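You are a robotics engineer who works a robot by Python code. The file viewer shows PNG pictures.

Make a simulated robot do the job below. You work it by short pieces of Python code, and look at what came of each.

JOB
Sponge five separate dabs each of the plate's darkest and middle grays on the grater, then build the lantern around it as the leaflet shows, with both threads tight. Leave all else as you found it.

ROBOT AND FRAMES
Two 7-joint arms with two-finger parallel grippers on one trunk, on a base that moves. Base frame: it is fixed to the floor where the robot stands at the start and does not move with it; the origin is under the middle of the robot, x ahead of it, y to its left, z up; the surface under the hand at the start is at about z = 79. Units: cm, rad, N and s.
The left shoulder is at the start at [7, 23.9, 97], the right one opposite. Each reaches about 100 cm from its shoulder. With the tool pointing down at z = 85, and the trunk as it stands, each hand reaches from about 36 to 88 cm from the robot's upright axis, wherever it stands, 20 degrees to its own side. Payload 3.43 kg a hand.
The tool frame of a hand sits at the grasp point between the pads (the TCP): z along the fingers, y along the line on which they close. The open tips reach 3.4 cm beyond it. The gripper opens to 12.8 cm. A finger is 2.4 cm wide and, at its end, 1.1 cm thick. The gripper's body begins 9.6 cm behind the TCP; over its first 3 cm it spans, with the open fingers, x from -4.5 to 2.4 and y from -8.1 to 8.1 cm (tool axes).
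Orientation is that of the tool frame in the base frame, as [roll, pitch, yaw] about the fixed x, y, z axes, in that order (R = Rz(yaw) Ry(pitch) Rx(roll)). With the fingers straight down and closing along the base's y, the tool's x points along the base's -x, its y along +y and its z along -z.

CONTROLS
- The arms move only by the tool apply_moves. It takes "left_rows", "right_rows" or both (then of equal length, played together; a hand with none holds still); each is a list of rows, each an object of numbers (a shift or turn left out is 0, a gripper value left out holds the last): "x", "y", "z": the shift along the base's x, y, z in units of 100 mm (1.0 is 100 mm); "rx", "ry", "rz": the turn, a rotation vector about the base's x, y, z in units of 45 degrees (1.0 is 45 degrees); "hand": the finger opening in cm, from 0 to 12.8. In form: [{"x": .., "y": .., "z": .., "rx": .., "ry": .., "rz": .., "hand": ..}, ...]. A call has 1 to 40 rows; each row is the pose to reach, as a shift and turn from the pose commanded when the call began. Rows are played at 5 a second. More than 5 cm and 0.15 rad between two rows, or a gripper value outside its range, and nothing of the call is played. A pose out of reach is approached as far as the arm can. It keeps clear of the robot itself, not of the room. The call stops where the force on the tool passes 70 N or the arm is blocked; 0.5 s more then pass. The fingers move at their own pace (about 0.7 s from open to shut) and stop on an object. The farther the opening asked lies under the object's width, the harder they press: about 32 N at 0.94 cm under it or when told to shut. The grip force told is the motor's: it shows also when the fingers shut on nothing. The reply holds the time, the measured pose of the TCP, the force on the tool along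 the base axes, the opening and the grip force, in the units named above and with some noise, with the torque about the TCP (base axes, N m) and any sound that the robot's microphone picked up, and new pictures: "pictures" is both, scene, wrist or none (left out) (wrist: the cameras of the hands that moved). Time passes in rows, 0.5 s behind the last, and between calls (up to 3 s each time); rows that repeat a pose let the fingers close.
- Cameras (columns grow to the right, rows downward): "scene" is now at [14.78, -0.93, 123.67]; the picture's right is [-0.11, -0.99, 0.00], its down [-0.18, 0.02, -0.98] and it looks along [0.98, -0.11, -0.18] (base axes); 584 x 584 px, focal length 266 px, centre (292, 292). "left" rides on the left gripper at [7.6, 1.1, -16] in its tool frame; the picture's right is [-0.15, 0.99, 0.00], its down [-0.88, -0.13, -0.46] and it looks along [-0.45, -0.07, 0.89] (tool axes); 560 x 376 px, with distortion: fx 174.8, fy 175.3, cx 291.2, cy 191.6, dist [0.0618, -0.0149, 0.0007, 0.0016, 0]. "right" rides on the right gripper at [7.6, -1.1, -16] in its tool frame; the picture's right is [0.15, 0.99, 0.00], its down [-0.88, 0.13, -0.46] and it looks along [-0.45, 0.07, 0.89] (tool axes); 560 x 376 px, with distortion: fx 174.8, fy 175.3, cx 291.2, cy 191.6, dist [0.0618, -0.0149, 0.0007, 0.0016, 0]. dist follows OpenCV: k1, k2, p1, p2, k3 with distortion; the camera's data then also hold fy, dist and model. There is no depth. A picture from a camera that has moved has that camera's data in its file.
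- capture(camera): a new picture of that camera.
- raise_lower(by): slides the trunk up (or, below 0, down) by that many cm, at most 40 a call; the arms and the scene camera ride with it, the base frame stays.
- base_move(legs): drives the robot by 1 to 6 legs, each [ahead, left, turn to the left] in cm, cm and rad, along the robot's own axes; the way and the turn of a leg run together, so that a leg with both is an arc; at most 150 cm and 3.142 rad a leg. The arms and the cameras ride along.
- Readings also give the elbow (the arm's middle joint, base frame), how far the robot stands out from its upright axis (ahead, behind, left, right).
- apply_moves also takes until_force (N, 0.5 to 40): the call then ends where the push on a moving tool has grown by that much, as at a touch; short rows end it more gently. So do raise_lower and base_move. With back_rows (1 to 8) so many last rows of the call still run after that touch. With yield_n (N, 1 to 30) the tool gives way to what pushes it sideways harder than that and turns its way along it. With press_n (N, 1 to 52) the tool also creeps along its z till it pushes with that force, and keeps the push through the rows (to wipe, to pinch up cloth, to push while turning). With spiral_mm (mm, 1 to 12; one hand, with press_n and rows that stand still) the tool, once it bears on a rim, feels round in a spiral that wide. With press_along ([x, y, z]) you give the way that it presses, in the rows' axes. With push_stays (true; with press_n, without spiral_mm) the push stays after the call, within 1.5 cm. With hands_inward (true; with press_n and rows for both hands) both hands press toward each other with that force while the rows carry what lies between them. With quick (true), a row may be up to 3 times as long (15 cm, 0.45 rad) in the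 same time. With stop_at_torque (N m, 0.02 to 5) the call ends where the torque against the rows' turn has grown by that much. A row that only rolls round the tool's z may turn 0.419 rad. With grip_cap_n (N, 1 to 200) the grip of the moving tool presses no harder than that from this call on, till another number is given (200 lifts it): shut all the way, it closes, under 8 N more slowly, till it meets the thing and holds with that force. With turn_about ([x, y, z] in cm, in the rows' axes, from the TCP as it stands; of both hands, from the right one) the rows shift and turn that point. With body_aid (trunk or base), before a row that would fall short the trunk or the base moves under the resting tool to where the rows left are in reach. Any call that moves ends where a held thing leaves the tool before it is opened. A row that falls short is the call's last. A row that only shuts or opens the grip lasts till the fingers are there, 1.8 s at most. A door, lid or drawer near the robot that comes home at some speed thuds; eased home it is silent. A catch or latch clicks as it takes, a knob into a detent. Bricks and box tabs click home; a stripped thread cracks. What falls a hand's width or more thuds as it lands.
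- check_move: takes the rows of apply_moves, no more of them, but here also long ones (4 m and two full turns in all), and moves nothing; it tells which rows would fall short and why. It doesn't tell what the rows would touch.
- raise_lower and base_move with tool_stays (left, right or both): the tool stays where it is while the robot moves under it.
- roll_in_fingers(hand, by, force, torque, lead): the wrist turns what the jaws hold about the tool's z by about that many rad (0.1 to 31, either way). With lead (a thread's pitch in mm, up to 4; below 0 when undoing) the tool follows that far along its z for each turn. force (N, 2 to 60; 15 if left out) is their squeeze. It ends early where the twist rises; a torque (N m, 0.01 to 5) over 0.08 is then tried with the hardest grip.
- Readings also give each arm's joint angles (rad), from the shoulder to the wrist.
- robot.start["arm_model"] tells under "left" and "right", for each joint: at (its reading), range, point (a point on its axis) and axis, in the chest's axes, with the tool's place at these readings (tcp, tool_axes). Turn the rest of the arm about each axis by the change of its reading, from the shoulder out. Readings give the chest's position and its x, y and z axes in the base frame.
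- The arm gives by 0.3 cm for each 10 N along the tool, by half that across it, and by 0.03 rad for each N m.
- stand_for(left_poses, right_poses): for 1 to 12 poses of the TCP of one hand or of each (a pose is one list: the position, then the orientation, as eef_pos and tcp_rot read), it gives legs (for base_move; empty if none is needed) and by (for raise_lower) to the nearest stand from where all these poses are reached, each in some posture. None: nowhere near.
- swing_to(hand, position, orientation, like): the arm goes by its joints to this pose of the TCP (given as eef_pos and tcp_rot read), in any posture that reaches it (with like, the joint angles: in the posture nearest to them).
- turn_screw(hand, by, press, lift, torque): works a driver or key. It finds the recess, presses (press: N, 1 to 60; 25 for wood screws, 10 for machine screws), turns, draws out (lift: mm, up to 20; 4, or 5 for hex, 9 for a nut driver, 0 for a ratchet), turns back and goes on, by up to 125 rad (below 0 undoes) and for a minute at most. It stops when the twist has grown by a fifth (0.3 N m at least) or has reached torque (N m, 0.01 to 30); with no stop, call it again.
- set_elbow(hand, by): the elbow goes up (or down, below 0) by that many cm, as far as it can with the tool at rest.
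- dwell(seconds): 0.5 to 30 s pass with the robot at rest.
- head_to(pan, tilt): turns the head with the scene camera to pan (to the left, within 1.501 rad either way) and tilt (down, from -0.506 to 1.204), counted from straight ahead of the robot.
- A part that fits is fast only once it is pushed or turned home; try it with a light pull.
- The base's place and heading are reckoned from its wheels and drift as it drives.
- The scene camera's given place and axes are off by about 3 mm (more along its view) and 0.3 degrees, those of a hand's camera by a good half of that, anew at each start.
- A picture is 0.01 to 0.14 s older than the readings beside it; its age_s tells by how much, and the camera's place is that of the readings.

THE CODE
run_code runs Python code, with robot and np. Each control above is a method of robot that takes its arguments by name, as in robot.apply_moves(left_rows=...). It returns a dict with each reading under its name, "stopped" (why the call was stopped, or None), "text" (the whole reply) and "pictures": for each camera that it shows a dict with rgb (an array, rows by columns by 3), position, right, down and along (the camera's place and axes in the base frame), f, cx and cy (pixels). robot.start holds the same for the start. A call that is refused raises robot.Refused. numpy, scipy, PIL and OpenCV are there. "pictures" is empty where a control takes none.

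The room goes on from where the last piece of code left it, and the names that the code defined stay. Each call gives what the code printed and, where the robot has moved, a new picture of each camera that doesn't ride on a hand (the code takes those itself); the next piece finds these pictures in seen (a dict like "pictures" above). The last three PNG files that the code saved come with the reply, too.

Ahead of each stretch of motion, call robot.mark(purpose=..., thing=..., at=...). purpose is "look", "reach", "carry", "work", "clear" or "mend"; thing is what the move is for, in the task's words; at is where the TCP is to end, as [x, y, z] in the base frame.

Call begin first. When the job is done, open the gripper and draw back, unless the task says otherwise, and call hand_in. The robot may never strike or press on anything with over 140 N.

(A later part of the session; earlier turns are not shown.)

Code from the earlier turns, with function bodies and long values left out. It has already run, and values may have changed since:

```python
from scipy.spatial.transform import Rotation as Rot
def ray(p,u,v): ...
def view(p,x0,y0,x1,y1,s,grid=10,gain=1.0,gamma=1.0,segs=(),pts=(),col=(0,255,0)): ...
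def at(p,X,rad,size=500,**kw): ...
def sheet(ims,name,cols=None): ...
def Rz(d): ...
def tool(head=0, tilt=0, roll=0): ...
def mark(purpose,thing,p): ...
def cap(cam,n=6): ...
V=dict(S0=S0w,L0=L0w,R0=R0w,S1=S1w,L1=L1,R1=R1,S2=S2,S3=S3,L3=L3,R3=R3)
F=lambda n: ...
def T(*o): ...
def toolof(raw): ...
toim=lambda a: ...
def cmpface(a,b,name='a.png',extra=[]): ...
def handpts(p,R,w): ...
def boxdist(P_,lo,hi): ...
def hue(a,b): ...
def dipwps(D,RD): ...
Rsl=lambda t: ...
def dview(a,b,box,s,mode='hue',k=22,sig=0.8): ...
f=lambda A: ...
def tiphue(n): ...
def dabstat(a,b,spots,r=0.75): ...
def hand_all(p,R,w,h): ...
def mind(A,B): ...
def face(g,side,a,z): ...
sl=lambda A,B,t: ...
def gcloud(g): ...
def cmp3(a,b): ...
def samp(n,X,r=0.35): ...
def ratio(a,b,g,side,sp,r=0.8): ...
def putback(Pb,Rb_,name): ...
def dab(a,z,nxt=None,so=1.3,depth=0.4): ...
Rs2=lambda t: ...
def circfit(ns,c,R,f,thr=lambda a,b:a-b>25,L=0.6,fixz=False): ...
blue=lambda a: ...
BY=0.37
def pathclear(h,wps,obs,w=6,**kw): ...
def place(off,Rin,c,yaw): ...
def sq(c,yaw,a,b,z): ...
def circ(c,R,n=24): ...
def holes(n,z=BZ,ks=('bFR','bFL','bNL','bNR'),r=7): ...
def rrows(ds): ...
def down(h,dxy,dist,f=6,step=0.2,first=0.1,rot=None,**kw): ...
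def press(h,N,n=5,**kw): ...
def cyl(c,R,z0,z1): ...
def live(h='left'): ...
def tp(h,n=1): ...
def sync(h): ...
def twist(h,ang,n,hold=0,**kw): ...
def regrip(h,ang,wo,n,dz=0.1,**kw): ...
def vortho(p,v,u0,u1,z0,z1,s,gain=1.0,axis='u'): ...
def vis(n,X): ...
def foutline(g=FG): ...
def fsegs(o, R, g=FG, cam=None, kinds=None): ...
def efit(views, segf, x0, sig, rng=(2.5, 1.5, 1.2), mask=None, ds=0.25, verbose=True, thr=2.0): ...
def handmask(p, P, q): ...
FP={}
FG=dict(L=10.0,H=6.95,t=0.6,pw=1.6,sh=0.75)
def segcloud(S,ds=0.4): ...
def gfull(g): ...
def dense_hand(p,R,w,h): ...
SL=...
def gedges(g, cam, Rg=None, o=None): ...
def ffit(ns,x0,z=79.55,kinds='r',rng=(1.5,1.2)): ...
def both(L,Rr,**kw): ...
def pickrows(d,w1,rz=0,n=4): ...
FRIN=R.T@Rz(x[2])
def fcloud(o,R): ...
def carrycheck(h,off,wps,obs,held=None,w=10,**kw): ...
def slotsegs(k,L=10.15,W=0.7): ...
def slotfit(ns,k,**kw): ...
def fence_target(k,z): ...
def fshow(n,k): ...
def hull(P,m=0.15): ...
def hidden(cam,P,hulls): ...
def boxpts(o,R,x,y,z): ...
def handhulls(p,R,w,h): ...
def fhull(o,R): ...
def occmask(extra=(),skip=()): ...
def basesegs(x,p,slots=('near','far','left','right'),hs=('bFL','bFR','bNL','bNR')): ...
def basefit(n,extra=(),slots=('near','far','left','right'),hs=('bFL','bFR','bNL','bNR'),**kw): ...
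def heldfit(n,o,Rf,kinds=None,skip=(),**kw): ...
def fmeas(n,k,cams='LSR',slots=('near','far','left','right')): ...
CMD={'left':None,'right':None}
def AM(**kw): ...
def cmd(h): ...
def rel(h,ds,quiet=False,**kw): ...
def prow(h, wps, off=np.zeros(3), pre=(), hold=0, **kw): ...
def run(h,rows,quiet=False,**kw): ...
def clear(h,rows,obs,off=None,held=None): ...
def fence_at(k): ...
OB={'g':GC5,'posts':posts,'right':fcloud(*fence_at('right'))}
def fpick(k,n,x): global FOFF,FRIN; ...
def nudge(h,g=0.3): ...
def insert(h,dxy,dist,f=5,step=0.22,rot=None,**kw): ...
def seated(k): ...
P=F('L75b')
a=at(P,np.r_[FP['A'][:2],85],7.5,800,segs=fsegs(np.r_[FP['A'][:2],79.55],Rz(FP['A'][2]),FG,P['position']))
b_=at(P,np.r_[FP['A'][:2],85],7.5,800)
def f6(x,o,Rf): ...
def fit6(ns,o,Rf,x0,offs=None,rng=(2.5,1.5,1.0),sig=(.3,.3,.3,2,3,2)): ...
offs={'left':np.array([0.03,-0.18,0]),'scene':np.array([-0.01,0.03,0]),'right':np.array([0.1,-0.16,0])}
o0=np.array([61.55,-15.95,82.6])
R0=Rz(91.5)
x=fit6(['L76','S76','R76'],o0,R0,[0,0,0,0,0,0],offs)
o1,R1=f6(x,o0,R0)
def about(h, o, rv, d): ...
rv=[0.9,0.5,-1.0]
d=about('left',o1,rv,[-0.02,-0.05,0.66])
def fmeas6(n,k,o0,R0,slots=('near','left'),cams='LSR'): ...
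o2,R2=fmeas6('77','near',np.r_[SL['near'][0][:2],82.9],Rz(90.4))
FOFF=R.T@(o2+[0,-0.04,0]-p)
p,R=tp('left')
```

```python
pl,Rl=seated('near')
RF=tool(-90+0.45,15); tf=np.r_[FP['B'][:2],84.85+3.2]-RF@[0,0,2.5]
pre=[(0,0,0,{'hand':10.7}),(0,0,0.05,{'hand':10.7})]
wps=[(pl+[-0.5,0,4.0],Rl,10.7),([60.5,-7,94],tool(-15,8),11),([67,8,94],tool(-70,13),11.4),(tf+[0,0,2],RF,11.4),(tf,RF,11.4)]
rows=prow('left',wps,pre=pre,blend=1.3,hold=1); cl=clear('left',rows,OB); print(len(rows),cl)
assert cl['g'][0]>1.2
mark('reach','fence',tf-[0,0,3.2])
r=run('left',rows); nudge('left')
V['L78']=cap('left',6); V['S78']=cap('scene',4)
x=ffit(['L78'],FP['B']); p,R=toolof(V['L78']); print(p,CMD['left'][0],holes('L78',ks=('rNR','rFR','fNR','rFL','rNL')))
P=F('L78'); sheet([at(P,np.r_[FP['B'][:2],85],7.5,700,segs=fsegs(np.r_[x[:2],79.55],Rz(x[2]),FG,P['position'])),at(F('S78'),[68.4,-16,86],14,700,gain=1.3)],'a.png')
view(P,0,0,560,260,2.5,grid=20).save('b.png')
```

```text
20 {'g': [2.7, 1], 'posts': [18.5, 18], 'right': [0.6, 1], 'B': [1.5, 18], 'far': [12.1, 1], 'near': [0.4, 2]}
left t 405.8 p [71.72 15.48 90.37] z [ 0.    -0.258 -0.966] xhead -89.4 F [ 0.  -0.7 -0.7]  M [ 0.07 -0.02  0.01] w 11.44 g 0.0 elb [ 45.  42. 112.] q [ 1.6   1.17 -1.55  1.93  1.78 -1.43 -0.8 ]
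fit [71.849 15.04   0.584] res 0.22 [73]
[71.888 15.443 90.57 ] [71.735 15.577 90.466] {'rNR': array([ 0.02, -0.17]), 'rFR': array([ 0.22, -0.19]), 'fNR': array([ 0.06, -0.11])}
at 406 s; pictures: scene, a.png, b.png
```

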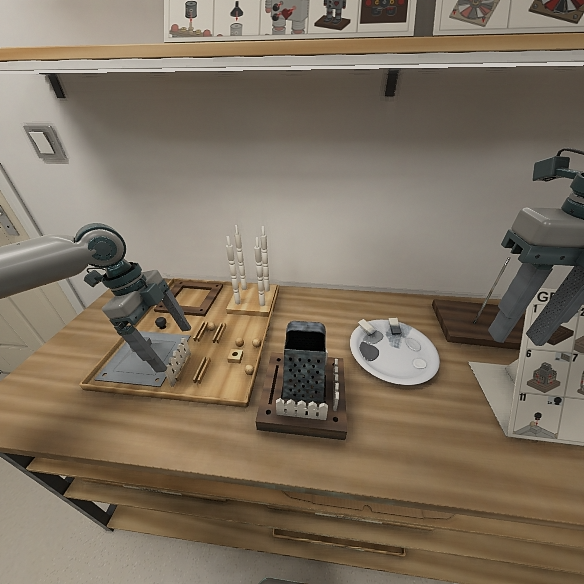

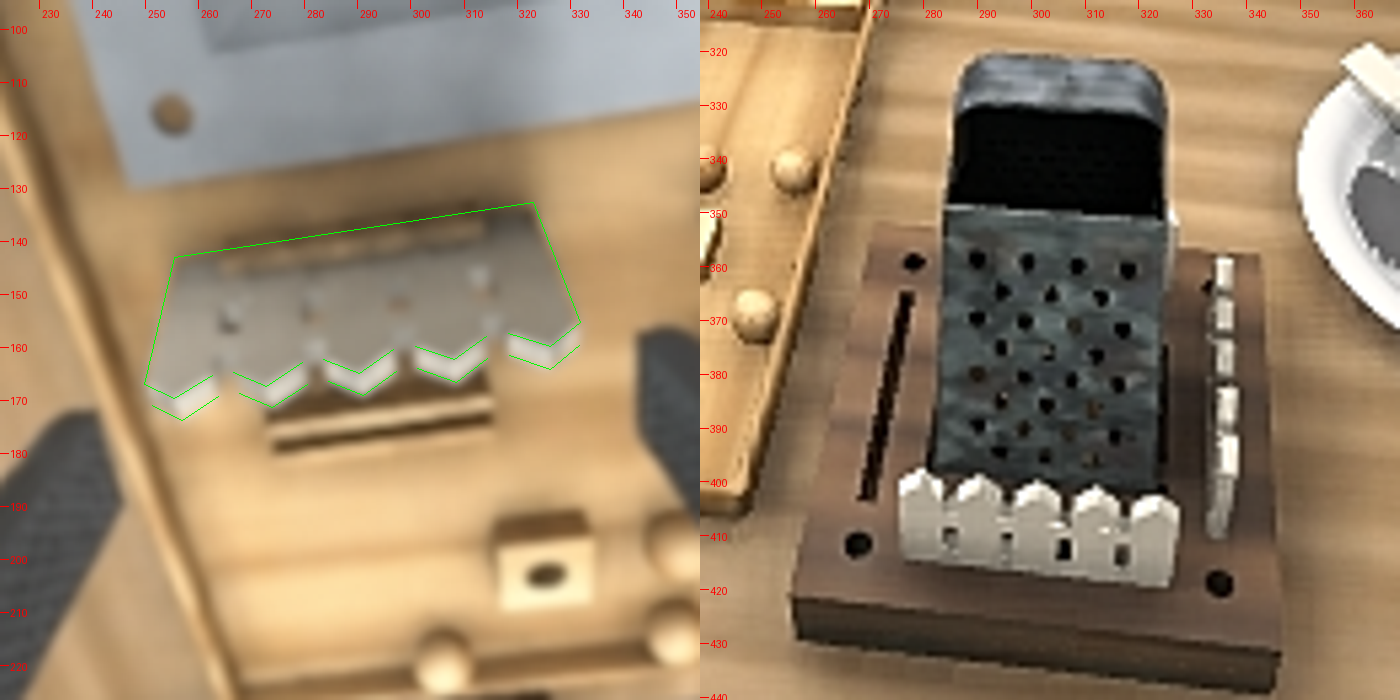

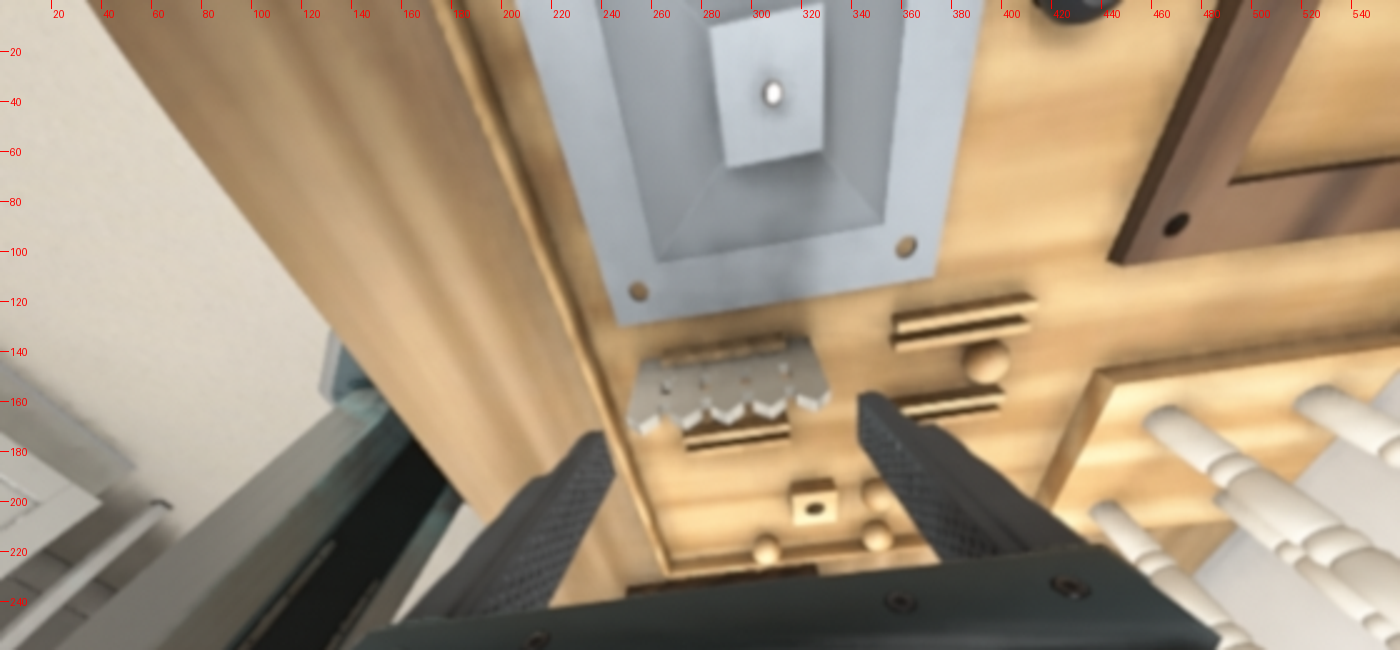

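```python
OB.pop('B')
_ffit=ffit
def ffit(ns,x0,z=79.55,kinds='r',rng=(2.5,1.5,1.2)): return _ffit(ns,x0,z,kinds,rng)
held=fpick('B','78',x); nudge('left')
print(np.degrees(np.arctan2(FRIN[0,0],FRIN[1,0])))
assert abs(FRIN[0,0])<0.008
pl,Rl=cmd('left'); f0=pl+Rl@FOFF
c,Rt=fence_target('left',83.1)
pre=[(0,0,z) for z in (0.3,0.8,1.4,2.1)]
wps=[(f0+[0,0,4.8],Rl),([69.5,2,85.2],Rt),(c+[0,2,2.4],Rt),(c+[0,0,2.0],Rt),(c,Rt)]
rows=prow('left',wps,FOFF,pre=pre,blend=0.8,hold=1); cl=clear('left',rows,OB,held=held); print(len(rows),cl)
assert cl['g'][0]>1.5 and cl['g'][2]>1.5 and cl['near'][0]>0.5 and cl['far'][0]>0.5
mark('carry','fence',c-Rt@FOFF-[0,0,2.3])
r=run('left',rows)
p,R=tp('left'); print(p+R@FOFF)
o2,R2=fmeas6('79','left',p+R@FOFF,R@FRIN,slots=('left',),cams='LS')
```

```text
[-0.04   0.168 -3.264]
left t 408.3 p [71.97 15.69 87.26] z [ 0.005 -0.261 -0.965] xhead -89.5 F [-0.2  0.5  1.3] Fm [-0.01 -0.08  0.47] M [0.02 0.06 0.04] w 9.86 g 31.4 elb [ 45.  42. 111.] q [ 1.54  1.17 -1.56  1.93  1.74 -1.37 -0.82]
fit [71.872 15.215  0.398] res 0.13 [65]
[71.866 15.818 87.25 ] [71.696 15.745 87.202] [ 1.411 -0.005  7.594] [[-0.002, 0.966, -0.259], [1.0, 0.002, 0.001], [0.002, -0.259, -0.966]]
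-0.1026861597668291
16 {'g': [2.3, 14, 2.4, 15], 'posts': [18.1, 6, 21.3, 6], 'right': [11.9, 14, 13.1, 14], 'far': [1.0, 14, 2.3, 14], 'near': [1.0, 15, 2.3, 15]}
left t 412.0 p [68.43 -8.59 90.91] z [ 0.004 -0.26  -0.966] xhead -89.4 F [ 0.2  0.6 -0.3]  M [-0.01 -0.02  0.01] w 9.86 g 32.0 elb [ 59.  30. 114.] q [ 1.64  0.72 -1.58  2.13  1.67 -1.31 -0.15]
[68.431 -9.338 83.298]
{'left': [-0.0, -0.17, 0.0], 'scene': [-0.01, 0.08, 0.0], 'right': [0.04, -0.28, 0.0]}
fit [ 0.025 -0.063 -0.149 -0.418 -0.146  0.013] res 0.22 [160, 87]
off [ 0.1  -0.2  83.15] rot err [-0.46 -0.15  0.13]
at 412 s; pictures: scene, a.png
```

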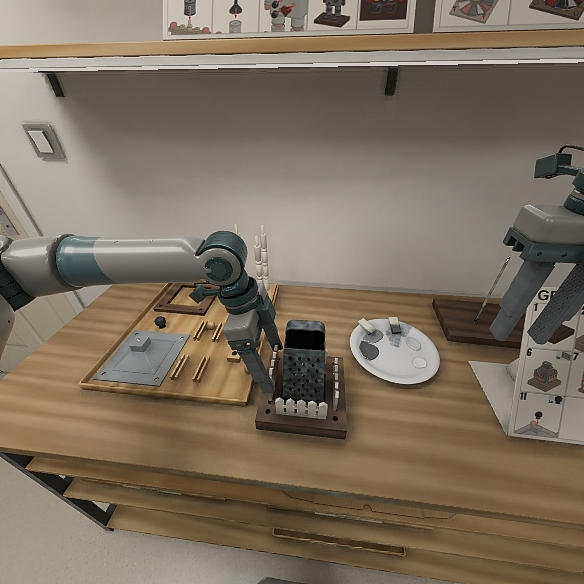

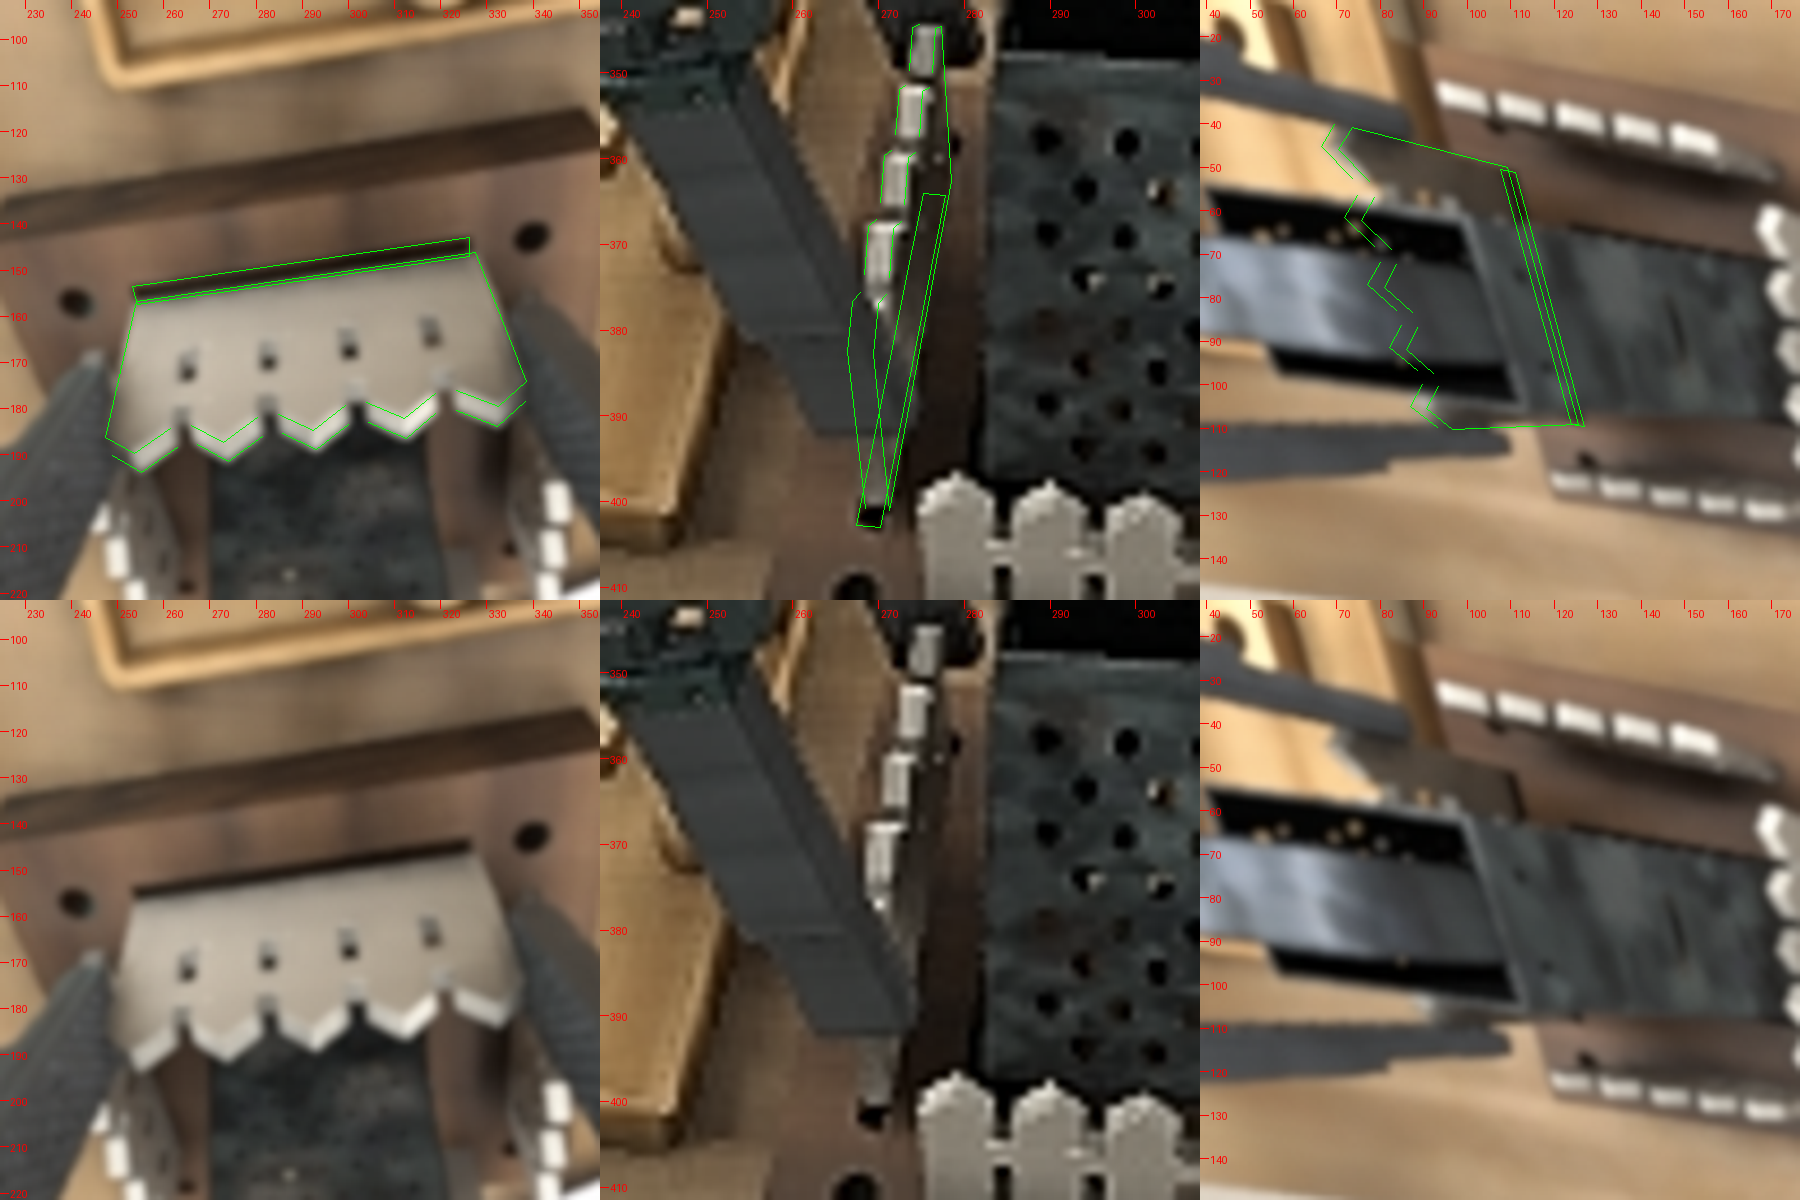

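```python
r=insert('left',(-0.09,0.16),2.95,f=7)
p,R=tp('left'); print(p+R@FOFF)
```

```text
left t 415.7 p [68.27 -8.55 88.51] z [ 0.004 -0.259 -0.966] xhead -89.5 F [0.3 0.3 0.7]  M [ 0.07  0.06 -0.07] w 9.86 g 32.1 elb [ 59.  30. 112.] q [ 1.6   0.72 -1.6   2.14  1.62 -1.3  -0.15]
  >> ["stopped in row 16 (left hand): the force on the tool changed by as much as was asked; the commanded pose now lies on the row's line, as far along as the tool got"]
[68.324 -9.164 80.782]
at 416 s; pictures: scene
```

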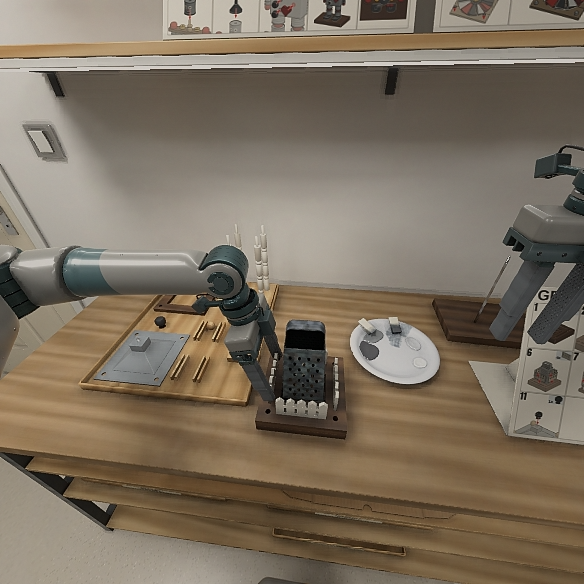

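```python
view(F('S78'),215,215,285,320,14,gain=1.15).save('a.png')
ims=[view(F(n),340,100,560,330,4,grid=20) for n in ('L68','L73','L75','L78')]
sheet(ims,'b.png',2)
print(F('S78')['position'],F('R79')['position'])
```

```text
[ 32.62  -17.709 134.078] [ 70.541 -45.059 125.698]
at 416 s; pictures: a.png, b.png
```

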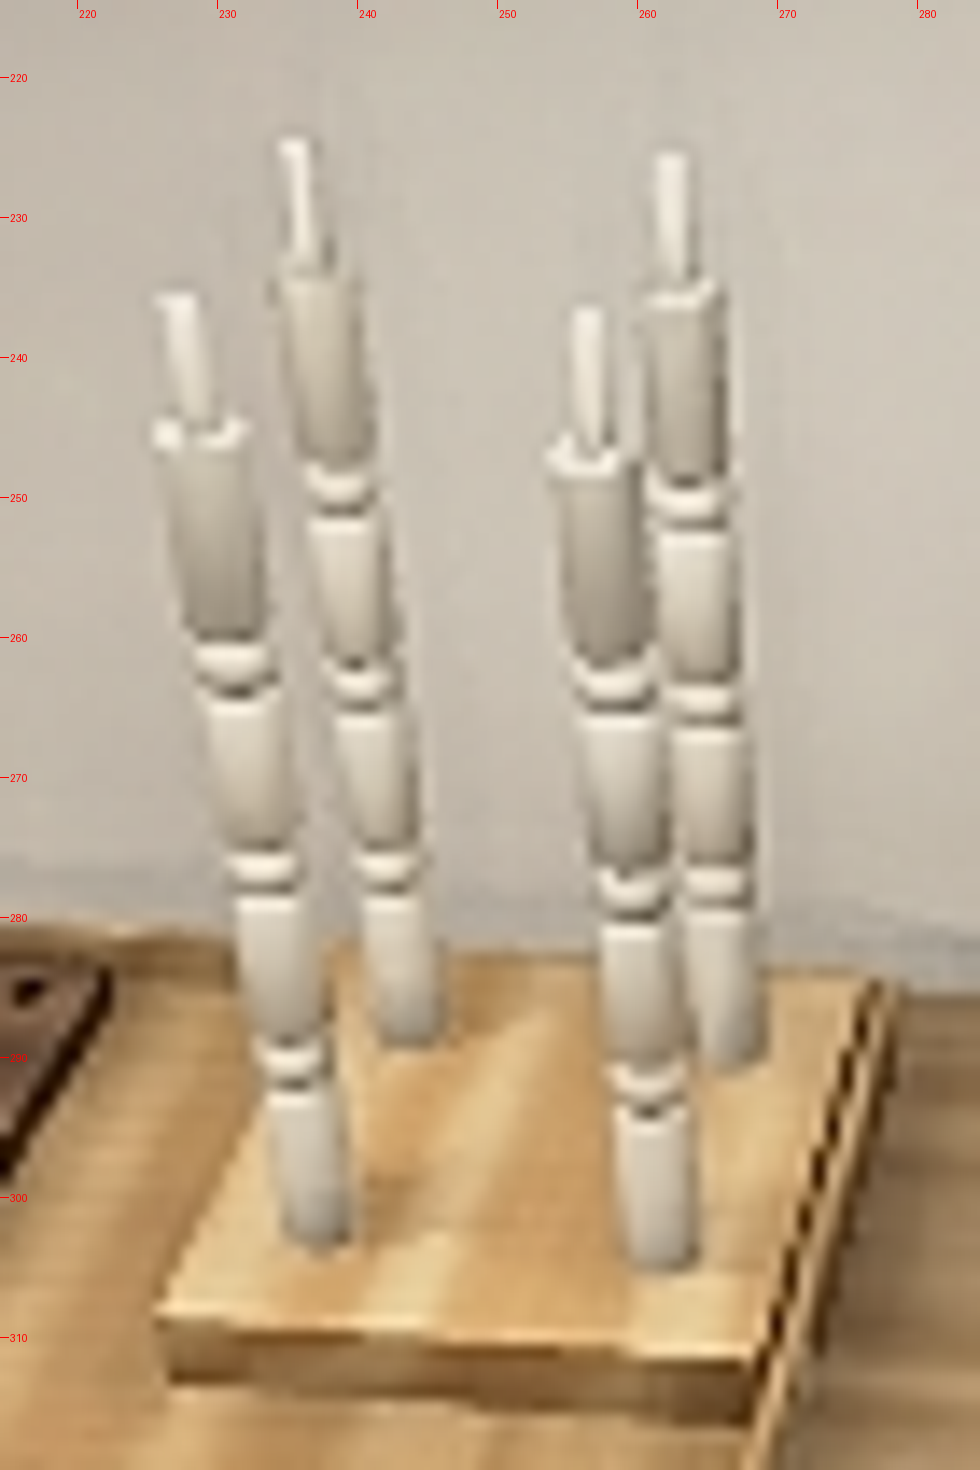

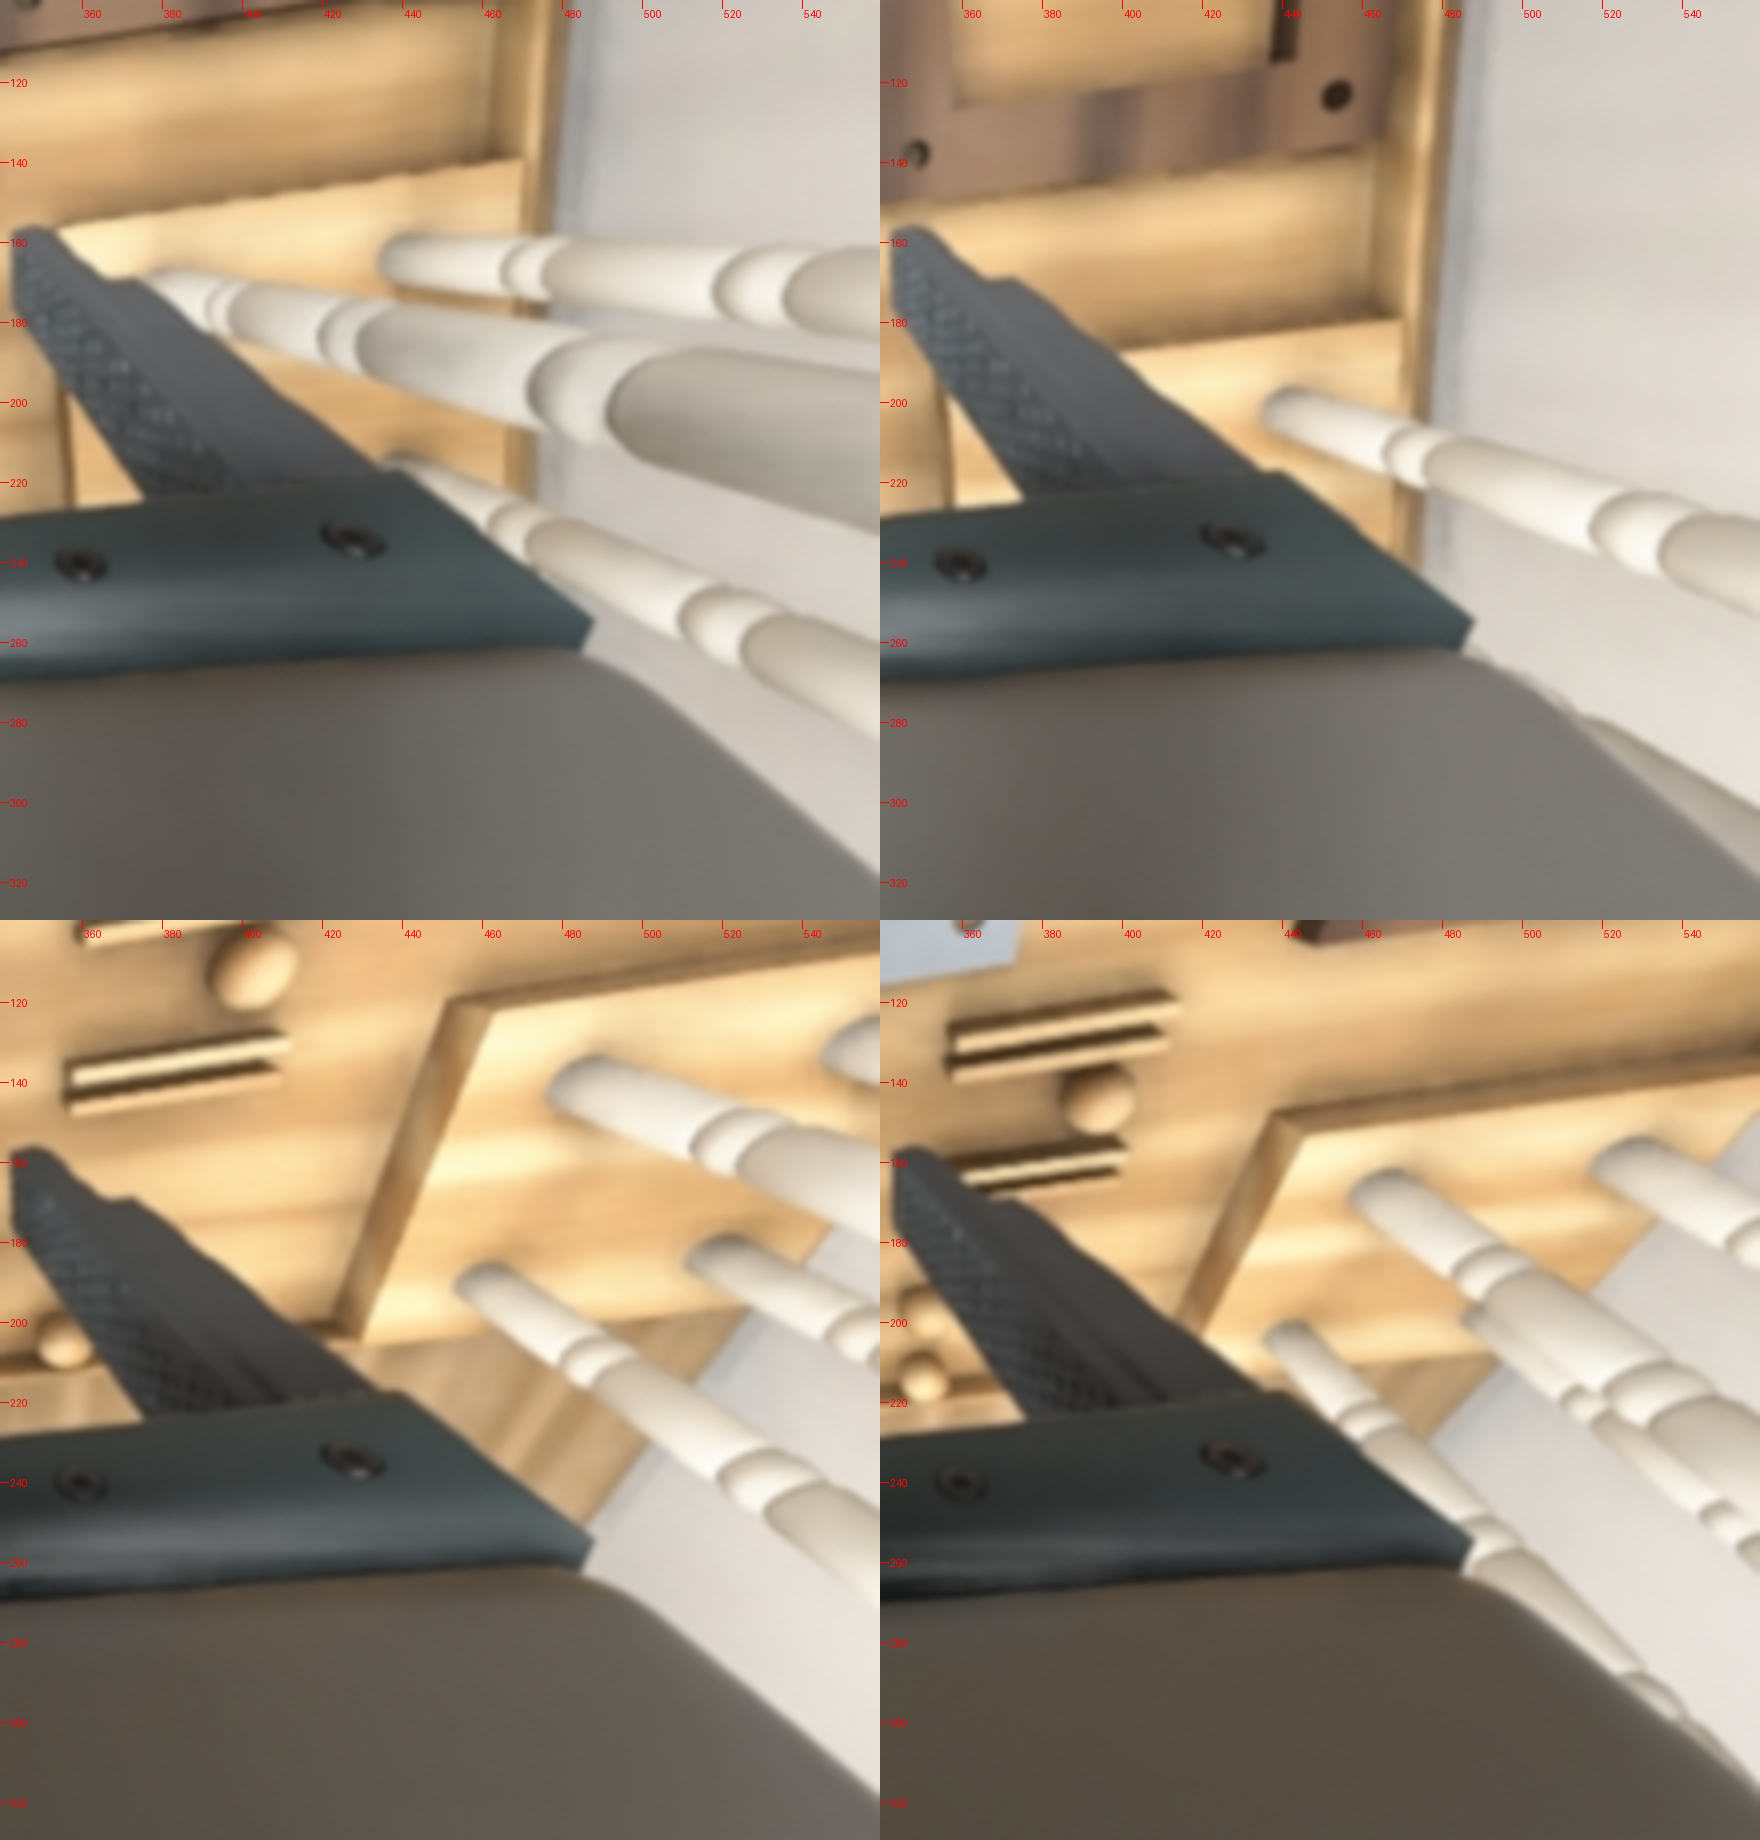

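```python
def cylsil(a,b_,r,cam):
    a=np.array(a,float); b_=np.array(b_,float); d=(b_-a)/np.linalg.norm(b_-a); v=cam-a; v=v-d*(v@d); D=np.linalg.norm(v); v/=D; n=np.cross(d,v)
    s=r/D; c=np.sqrt(1-s*s); return [[a+r*(s*v+k*c*n),b_+r*(s*v+k*c*n)] for k in (-1,1)]
PP={}
for k,(u,v) in dict(NR=(97,-0.6),NL=(97,7),FR=(104.6,-0.6),FL=(104.6,7)).items():
    ns={'NR':['S78','L75','L78','S63'],'NL':['S78','L75','L78','L68','S63'],'FR':['S78','L75','L68','S63'],'FL':['S78','L75','L78','L68','L73','S63']}[k]
    sf=lambda x,p:sum([cylsil([x[0],x[1],z0],[x[0],x[1],z1],x[2],p['position']) for z0,z1 in ((82,85.8),(88,91),(93,96),(98,101.5))],[])
    PP[k]=efit([F(n) for n in ns],sf,[u,v,0.9],[.5,.5,.2],rng=(4,2.5,1.5),mask=handmask)
ims=[]
for n,box,s in (('S78',(215,215,285,320),9),('L75',(420,110,560,280),5.5),('L68',(370,130,560,300),5)):
    P=F(n); sg=[]
    for k,x in PP.items():
        sg+=cylsil([x[0],x[1],81.4],[x[0],x[1],102.2],x[2],P['position'])+[circ([x[0],x[1],81.4],x[2]),circ([x[0],x[1],102.2],x[2]),circ([x[0],x[1],105],0.42)]
    ims.append(view(P,*box,s,segs=sg))
sheet(ims,'a.png')
```

```text
fit [97.333 -0.33   0.898] res 0.22 [102, 29, 4, 46]
fit [96.557  7.404  0.917] res 0.23 [88, 14, 20, 13, 40]
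fit [104.744  -0.36    0.923] res 0.15 [97, 18, 0, 36]
fit [104.512   7.442   0.825] res 0.27 [105, 2, 7, 30, 1, 35]
at 416 s; pictures: none, as the robot has not moved
```

```python
print([i.size for i in ims]); sheet(ims,'p.png')
for n in ('L75','L78','L68','L73'): print(n,holes(n,ks=('rNR','rFR','fNR')))
```

```text
[(630, 945), (770, 935), (950, 850)]
L75 {'rNR': array([-0.14, -0.02]), 'rFR': array([ 0.06, -0.01]), 'fNR': array([-0.17, -0.04])}
L78 {'rNR': array([ 0.02, -0.17]), 'rFR': array([ 0.22, -0.19]), 'fNR': array([ 0.06, -0.11])}
L68 {'rNR': array([-0.14,  0.02]), 'rFR': array([-0.1,  0.1]), 'fNR': array([0.01, 0.15])}
L73 {'rNR': array([-0.05, -0.18]), 'rFR': array([-0.03, -0.14]), 'fNR': array([ 0.13, -0.1 ])}
at 416 s; pictures: none, as the robot has not moved
```

```python
import os
print(os.getcwd(),[(f,os.path.getsize(f)) for f in os.listdir('.')][:20])
ims[0].save('c.png')
```

```text
/workdir/runs/start0 [('now.json', 28), ('.link', 98304), ('left0.png', 633143), ('.new', 27), ('a.png', 867311), ('.mark', 0), ('c.png', 756734), ('p.png', 867311), ('.shown', 12288), ('right0.png', 635123), ('scene0.png', 1431035), ('printed.txt', 0), ('pics', 114688), ('b.png', 1164311)]
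at 416 s; pictures: c.png
```

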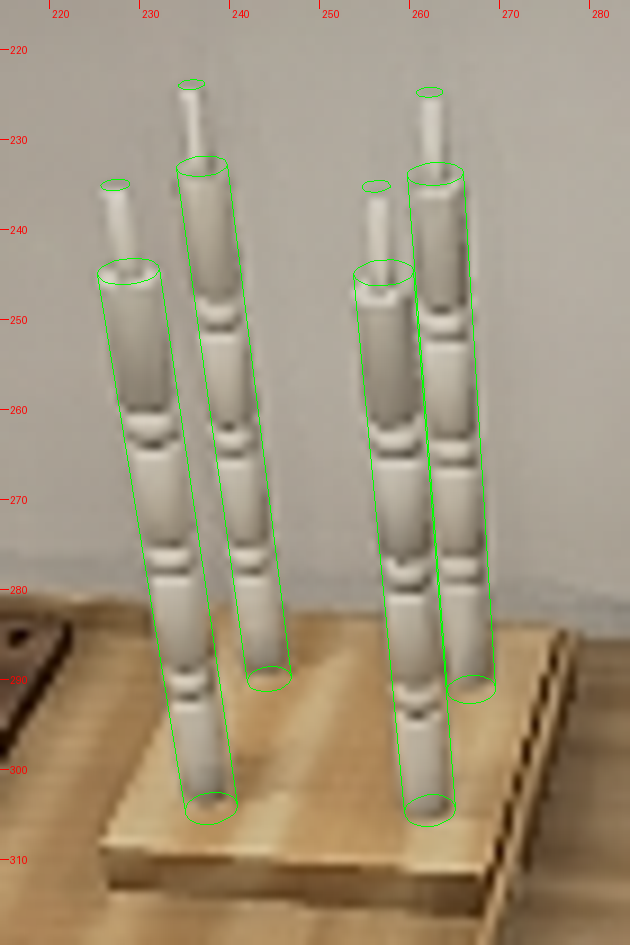

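```python
PP=dict(NR=np.array([96.8,-0.35]),NL=np.array([96.7,7.4]),FR=np.array([104.6,-0.35]),FL=np.array([104.55,7.4]))
def pcloud(c,z0=81.6,pin=False):
    P=[np.array(circ([c[0],c[1],z],0.9,12)) for z in np.arange(z0,z0+20.4,0.5)]+[np.array(circ([c[0],c[1],z],0.42,8)) for z in np.arange(z0+20.3,z0+23.3,0.5)]
    if pin: P+=[np.array(circ([c[0],c[1],z],0.45,8)) for z in np.arange(z0-2,z0,0.5)]
    return np.vstack(P)
OB.pop('posts')
for k in PP: OB['p'+k]=pcloud(PP[k])
pl,Rl=seated('left')
RP=tool(0,25); GZ=100.2
tf=np.r_[PP['NR'],GZ]-RP@[0,0,2.2]
pre=[(0,0,0,{'hand':10.7}),(0,0,0.05,{'hand':10.7})]
wps=[(pl+[0,1.0,4.5],Rl,10.7),([74,-2,99],tool(-65,15),8),([85,-0.35,105.5],tool(-5,24),4.8),(tf+[-3.5,0,2.5],RP,4.6),(tf,RP,4.6)]
rows=prow('left',wps,pre=pre,blend=1.3,hold=1); cl=clear('left',rows,OB); print(len(rows),cl)
assert cl['g'][0]>1.2 and cl['pNR'][0]>1
mark('reach','post',tf)
r=run('left',rows); nudge('left')
V['L80']=cap('left',6); V['S80']=cap('scene',4)
p,R=toolof(V['L80']); print(p,CMD['left'][0],holes('L80',ks=('fNR','rFR','rNR','bFL','bFR')))
def psegs(o,ax,cam,r=0.9,secs=((0.4,4.2),(6.3,9.3),(11.3,14.3),(16.3,20.0))): return sum([cylsil(o+ax*a,o+ax*b_,r,cam) for a,b_ in secs],[])
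UP=np.array([0,0,1.])
def pfit(ns,c,z0=81.6,rng=(4,2.5,1.5),sig=(.3,.3)):
    return efit([F(n) for n in ns],lambda x,p:psegs(np.r_[x[:2],z0],UP,p['position'],x[2]),np.r_[c,0.9],[*sig,0.02],rng=rng,mask=handmask)
x=pfit(['L80'],PP['NR'])
P=F('L80'); sg=[]
for k,c in PP.items():
    c=x if k=='NR' else c
    sg+=psegs(np.r_[c[:2],81.6],UP,P['position'])+[circ([c[0],c[1],z],r_) for z,r_ in ((81.6,.9),(101.9,.9),(104.8,.42))]
view(P,180,40,420,250,5,grid=20,segs=sg).save('a.png')
```

```text
22 {'g': [1.9, 1], 'right': [11.9, 1], 'far': [0.5, 1], 'near': [0.4, 1], 'pNR': [1.4, 19], 'pNL': [2.6, 20], 'pFR': [5.8, 20], 'pFL': [6.6, 20], 'left': [0.4, 1]}
left t 421.1 p [ 95.9   -0.09 102.21] z [ 0.42  -0.001 -0.908] xhead 0.1 F [-0.4 -0.7  0. ]  M [-0.03 -0.01 -0.01] w 4.62 g 0.0 elb [ 62.  24. 120.] q [ 1.81  0.55 -1.62  1.45  1.42 -1.4   0.92]
[ 95.913  -0.133 102.168] [ 95.881  -0.278 102.192] {'fNR': array([ 0.01, -0.06])}
fit [97.118 -0.292  0.873] res 0.26 [87]
at 421 s; pictures: scene, a.png
```

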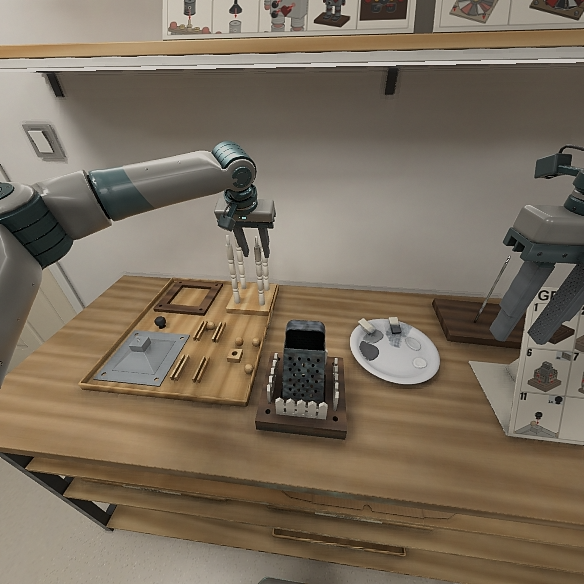

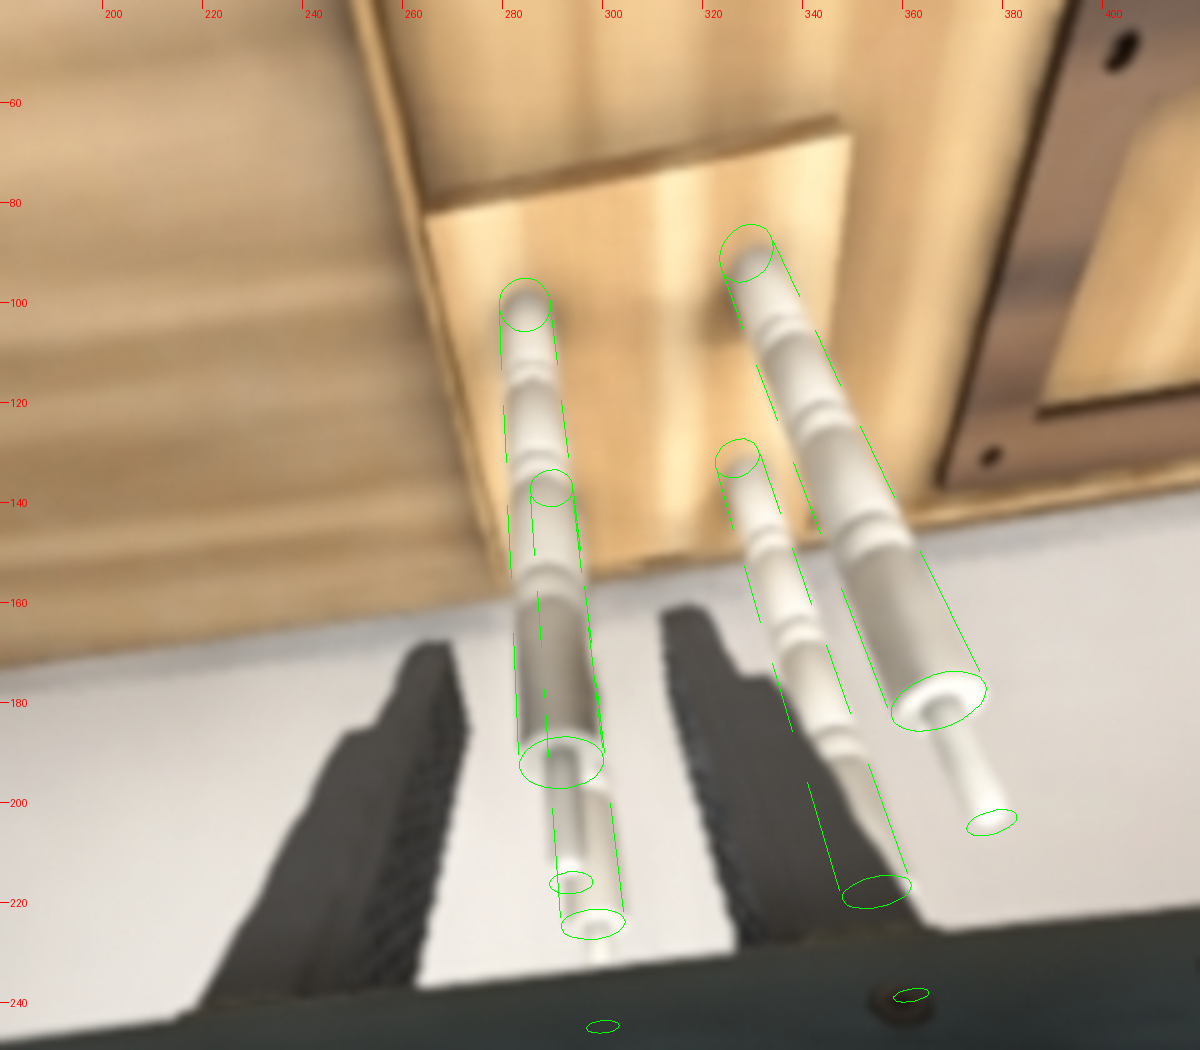

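```python
sheet([view(F('L80'),272,88,300,116,18,grid=5),view(F('L80'),316,78,344,106,18,grid=5),view(F('L80'),278,180,306,222,12,grid=5),view(F('L80'),350,170,392,212,12,grid=5)],'a.png',4)
print('NL foot',T(('S78',237.6,303.8),('L80',329,88.7)),'NR foot',T(('S78',261.7,305.4),('L80',284.7,97.5)))
print('NL tip',T(('S78',227.1,235.9),('L80',377.5,203.5)),'NL sh',T(('S78',228.8,245.3),('L80',367.2,180)))
```

```text
NL foot (array([96.39,  7.41, 81.74]), [[0.1, -0.0], [0.1, -0.1]]) NR foot (array([96.68, -0.23, 81.53]), [[-0.2, 0.1], [-0.3, 0.3]])
NL tip (array([ 97.35,   7.76, 104.37]), [[0.2, 0.1], [0.7, 0.1]]) NL sh (array([ 96.61,   7.41, 101.97]), [[0.1, 0.0], [0.4, -0.1]])
at 421 s; pictures: none, as the robot has not moved
```

View /workdir/runs/start0/a.png

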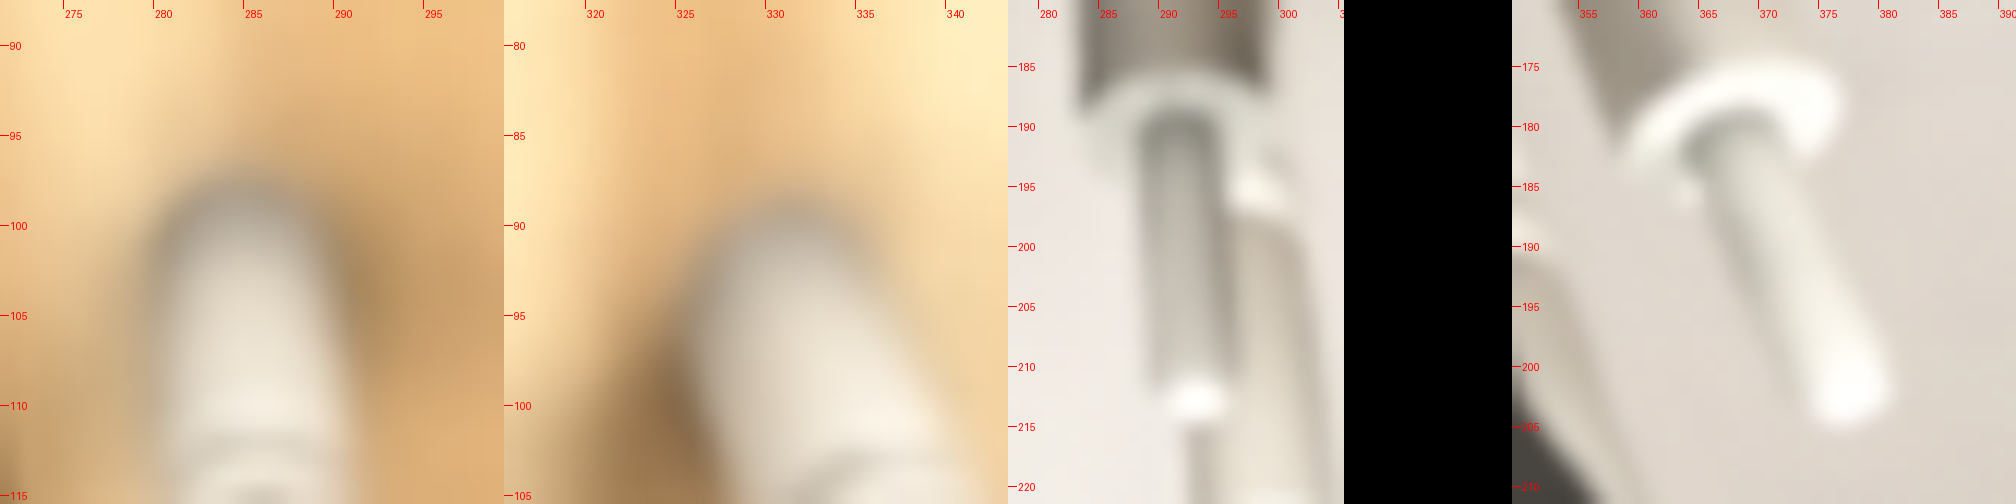

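```python
def hitu(p,u,v,U):
    r_=ray(p,u,v); o=np.array(p['position']); return o+r_*(U-o[0])/r_[0]
for U in (96.8,97.3): print(U,hitu(F('L80'),291.3,190.3,U),hitu(F('L80'),293,212.7,U),hitu(F('S78'),257.2,246.8,U),hitu(F('S78'),256.5,236.8,U))
p,R=toolof(V['L80']); d=np.array([97.25,-0.29,GZ-0.2])-(p+R@[0,0,2.2]); d[1]=-0.13; print(d)
r=rel('left',[(*d*0.7,{'hand':3.4}),(*d,{'hand':2.5}),(*d,{'hand':0}),(*d,),(*d,),(*d,)])
V['L81']=cap('left',6); V['S81']=cap('scene',6)
PG=tp('left')
r=rel('left',[(0,0,z) for z in (0.2,0.6,1.1,1.7,2.3,2.8)],until_force=15)
V['L82']=cap('left',6); V['S82']=cap('scene',6)
sheet([view(F('L81'),255,80,335,230,5,grid=10),view(F('L82'),255,80,335,230,5,grid=10),view(F('S82'),240,220,285,315,8,gain=1.2)],'a.png')
```

```text
96.8 [ 96.8    -0.305 101.884] [ 96.8    -0.314 104.607] [ 96.8    -0.441 101.87 ] [ 96.8    -0.486 104.789]
97.3 [ 97.3    -0.345 101.489] [ 97.3    -0.353 104.307] [ 97.3    -0.307 101.619] [ 97.3    -0.351 104.56 ]
[ 0.413 -0.13  -0.172]
left t 423.0 p [ 96.28  -0.26 101.96] z [ 0.421  0.002 -0.907] xhead 0.0 F [-0.4  0.5  2.7] Fm [-0.62 -0.32  2.38] M [0.04 0.14 0.01] w 1.65 g 31.9 elb [ 63.  23. 120.] q [ 1.8   0.54 -1.62  1.44  1.41 -1.4   0.91]
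left t 424.7 p [ 96.28  -0.37 104.59] z [ 0.424 -0.001 -0.906] xhead 0.1 F [-0.4  0.7 -0.9]  M [ 0.02 -0.01 -0.01] w 1.65 g 31.9 elb [ 62.  24. 121.] q [ 1.85  0.53 -1.62  1.41  1.45 -1.41  0.89]
at 425 s; pictures: scene, a.png
```

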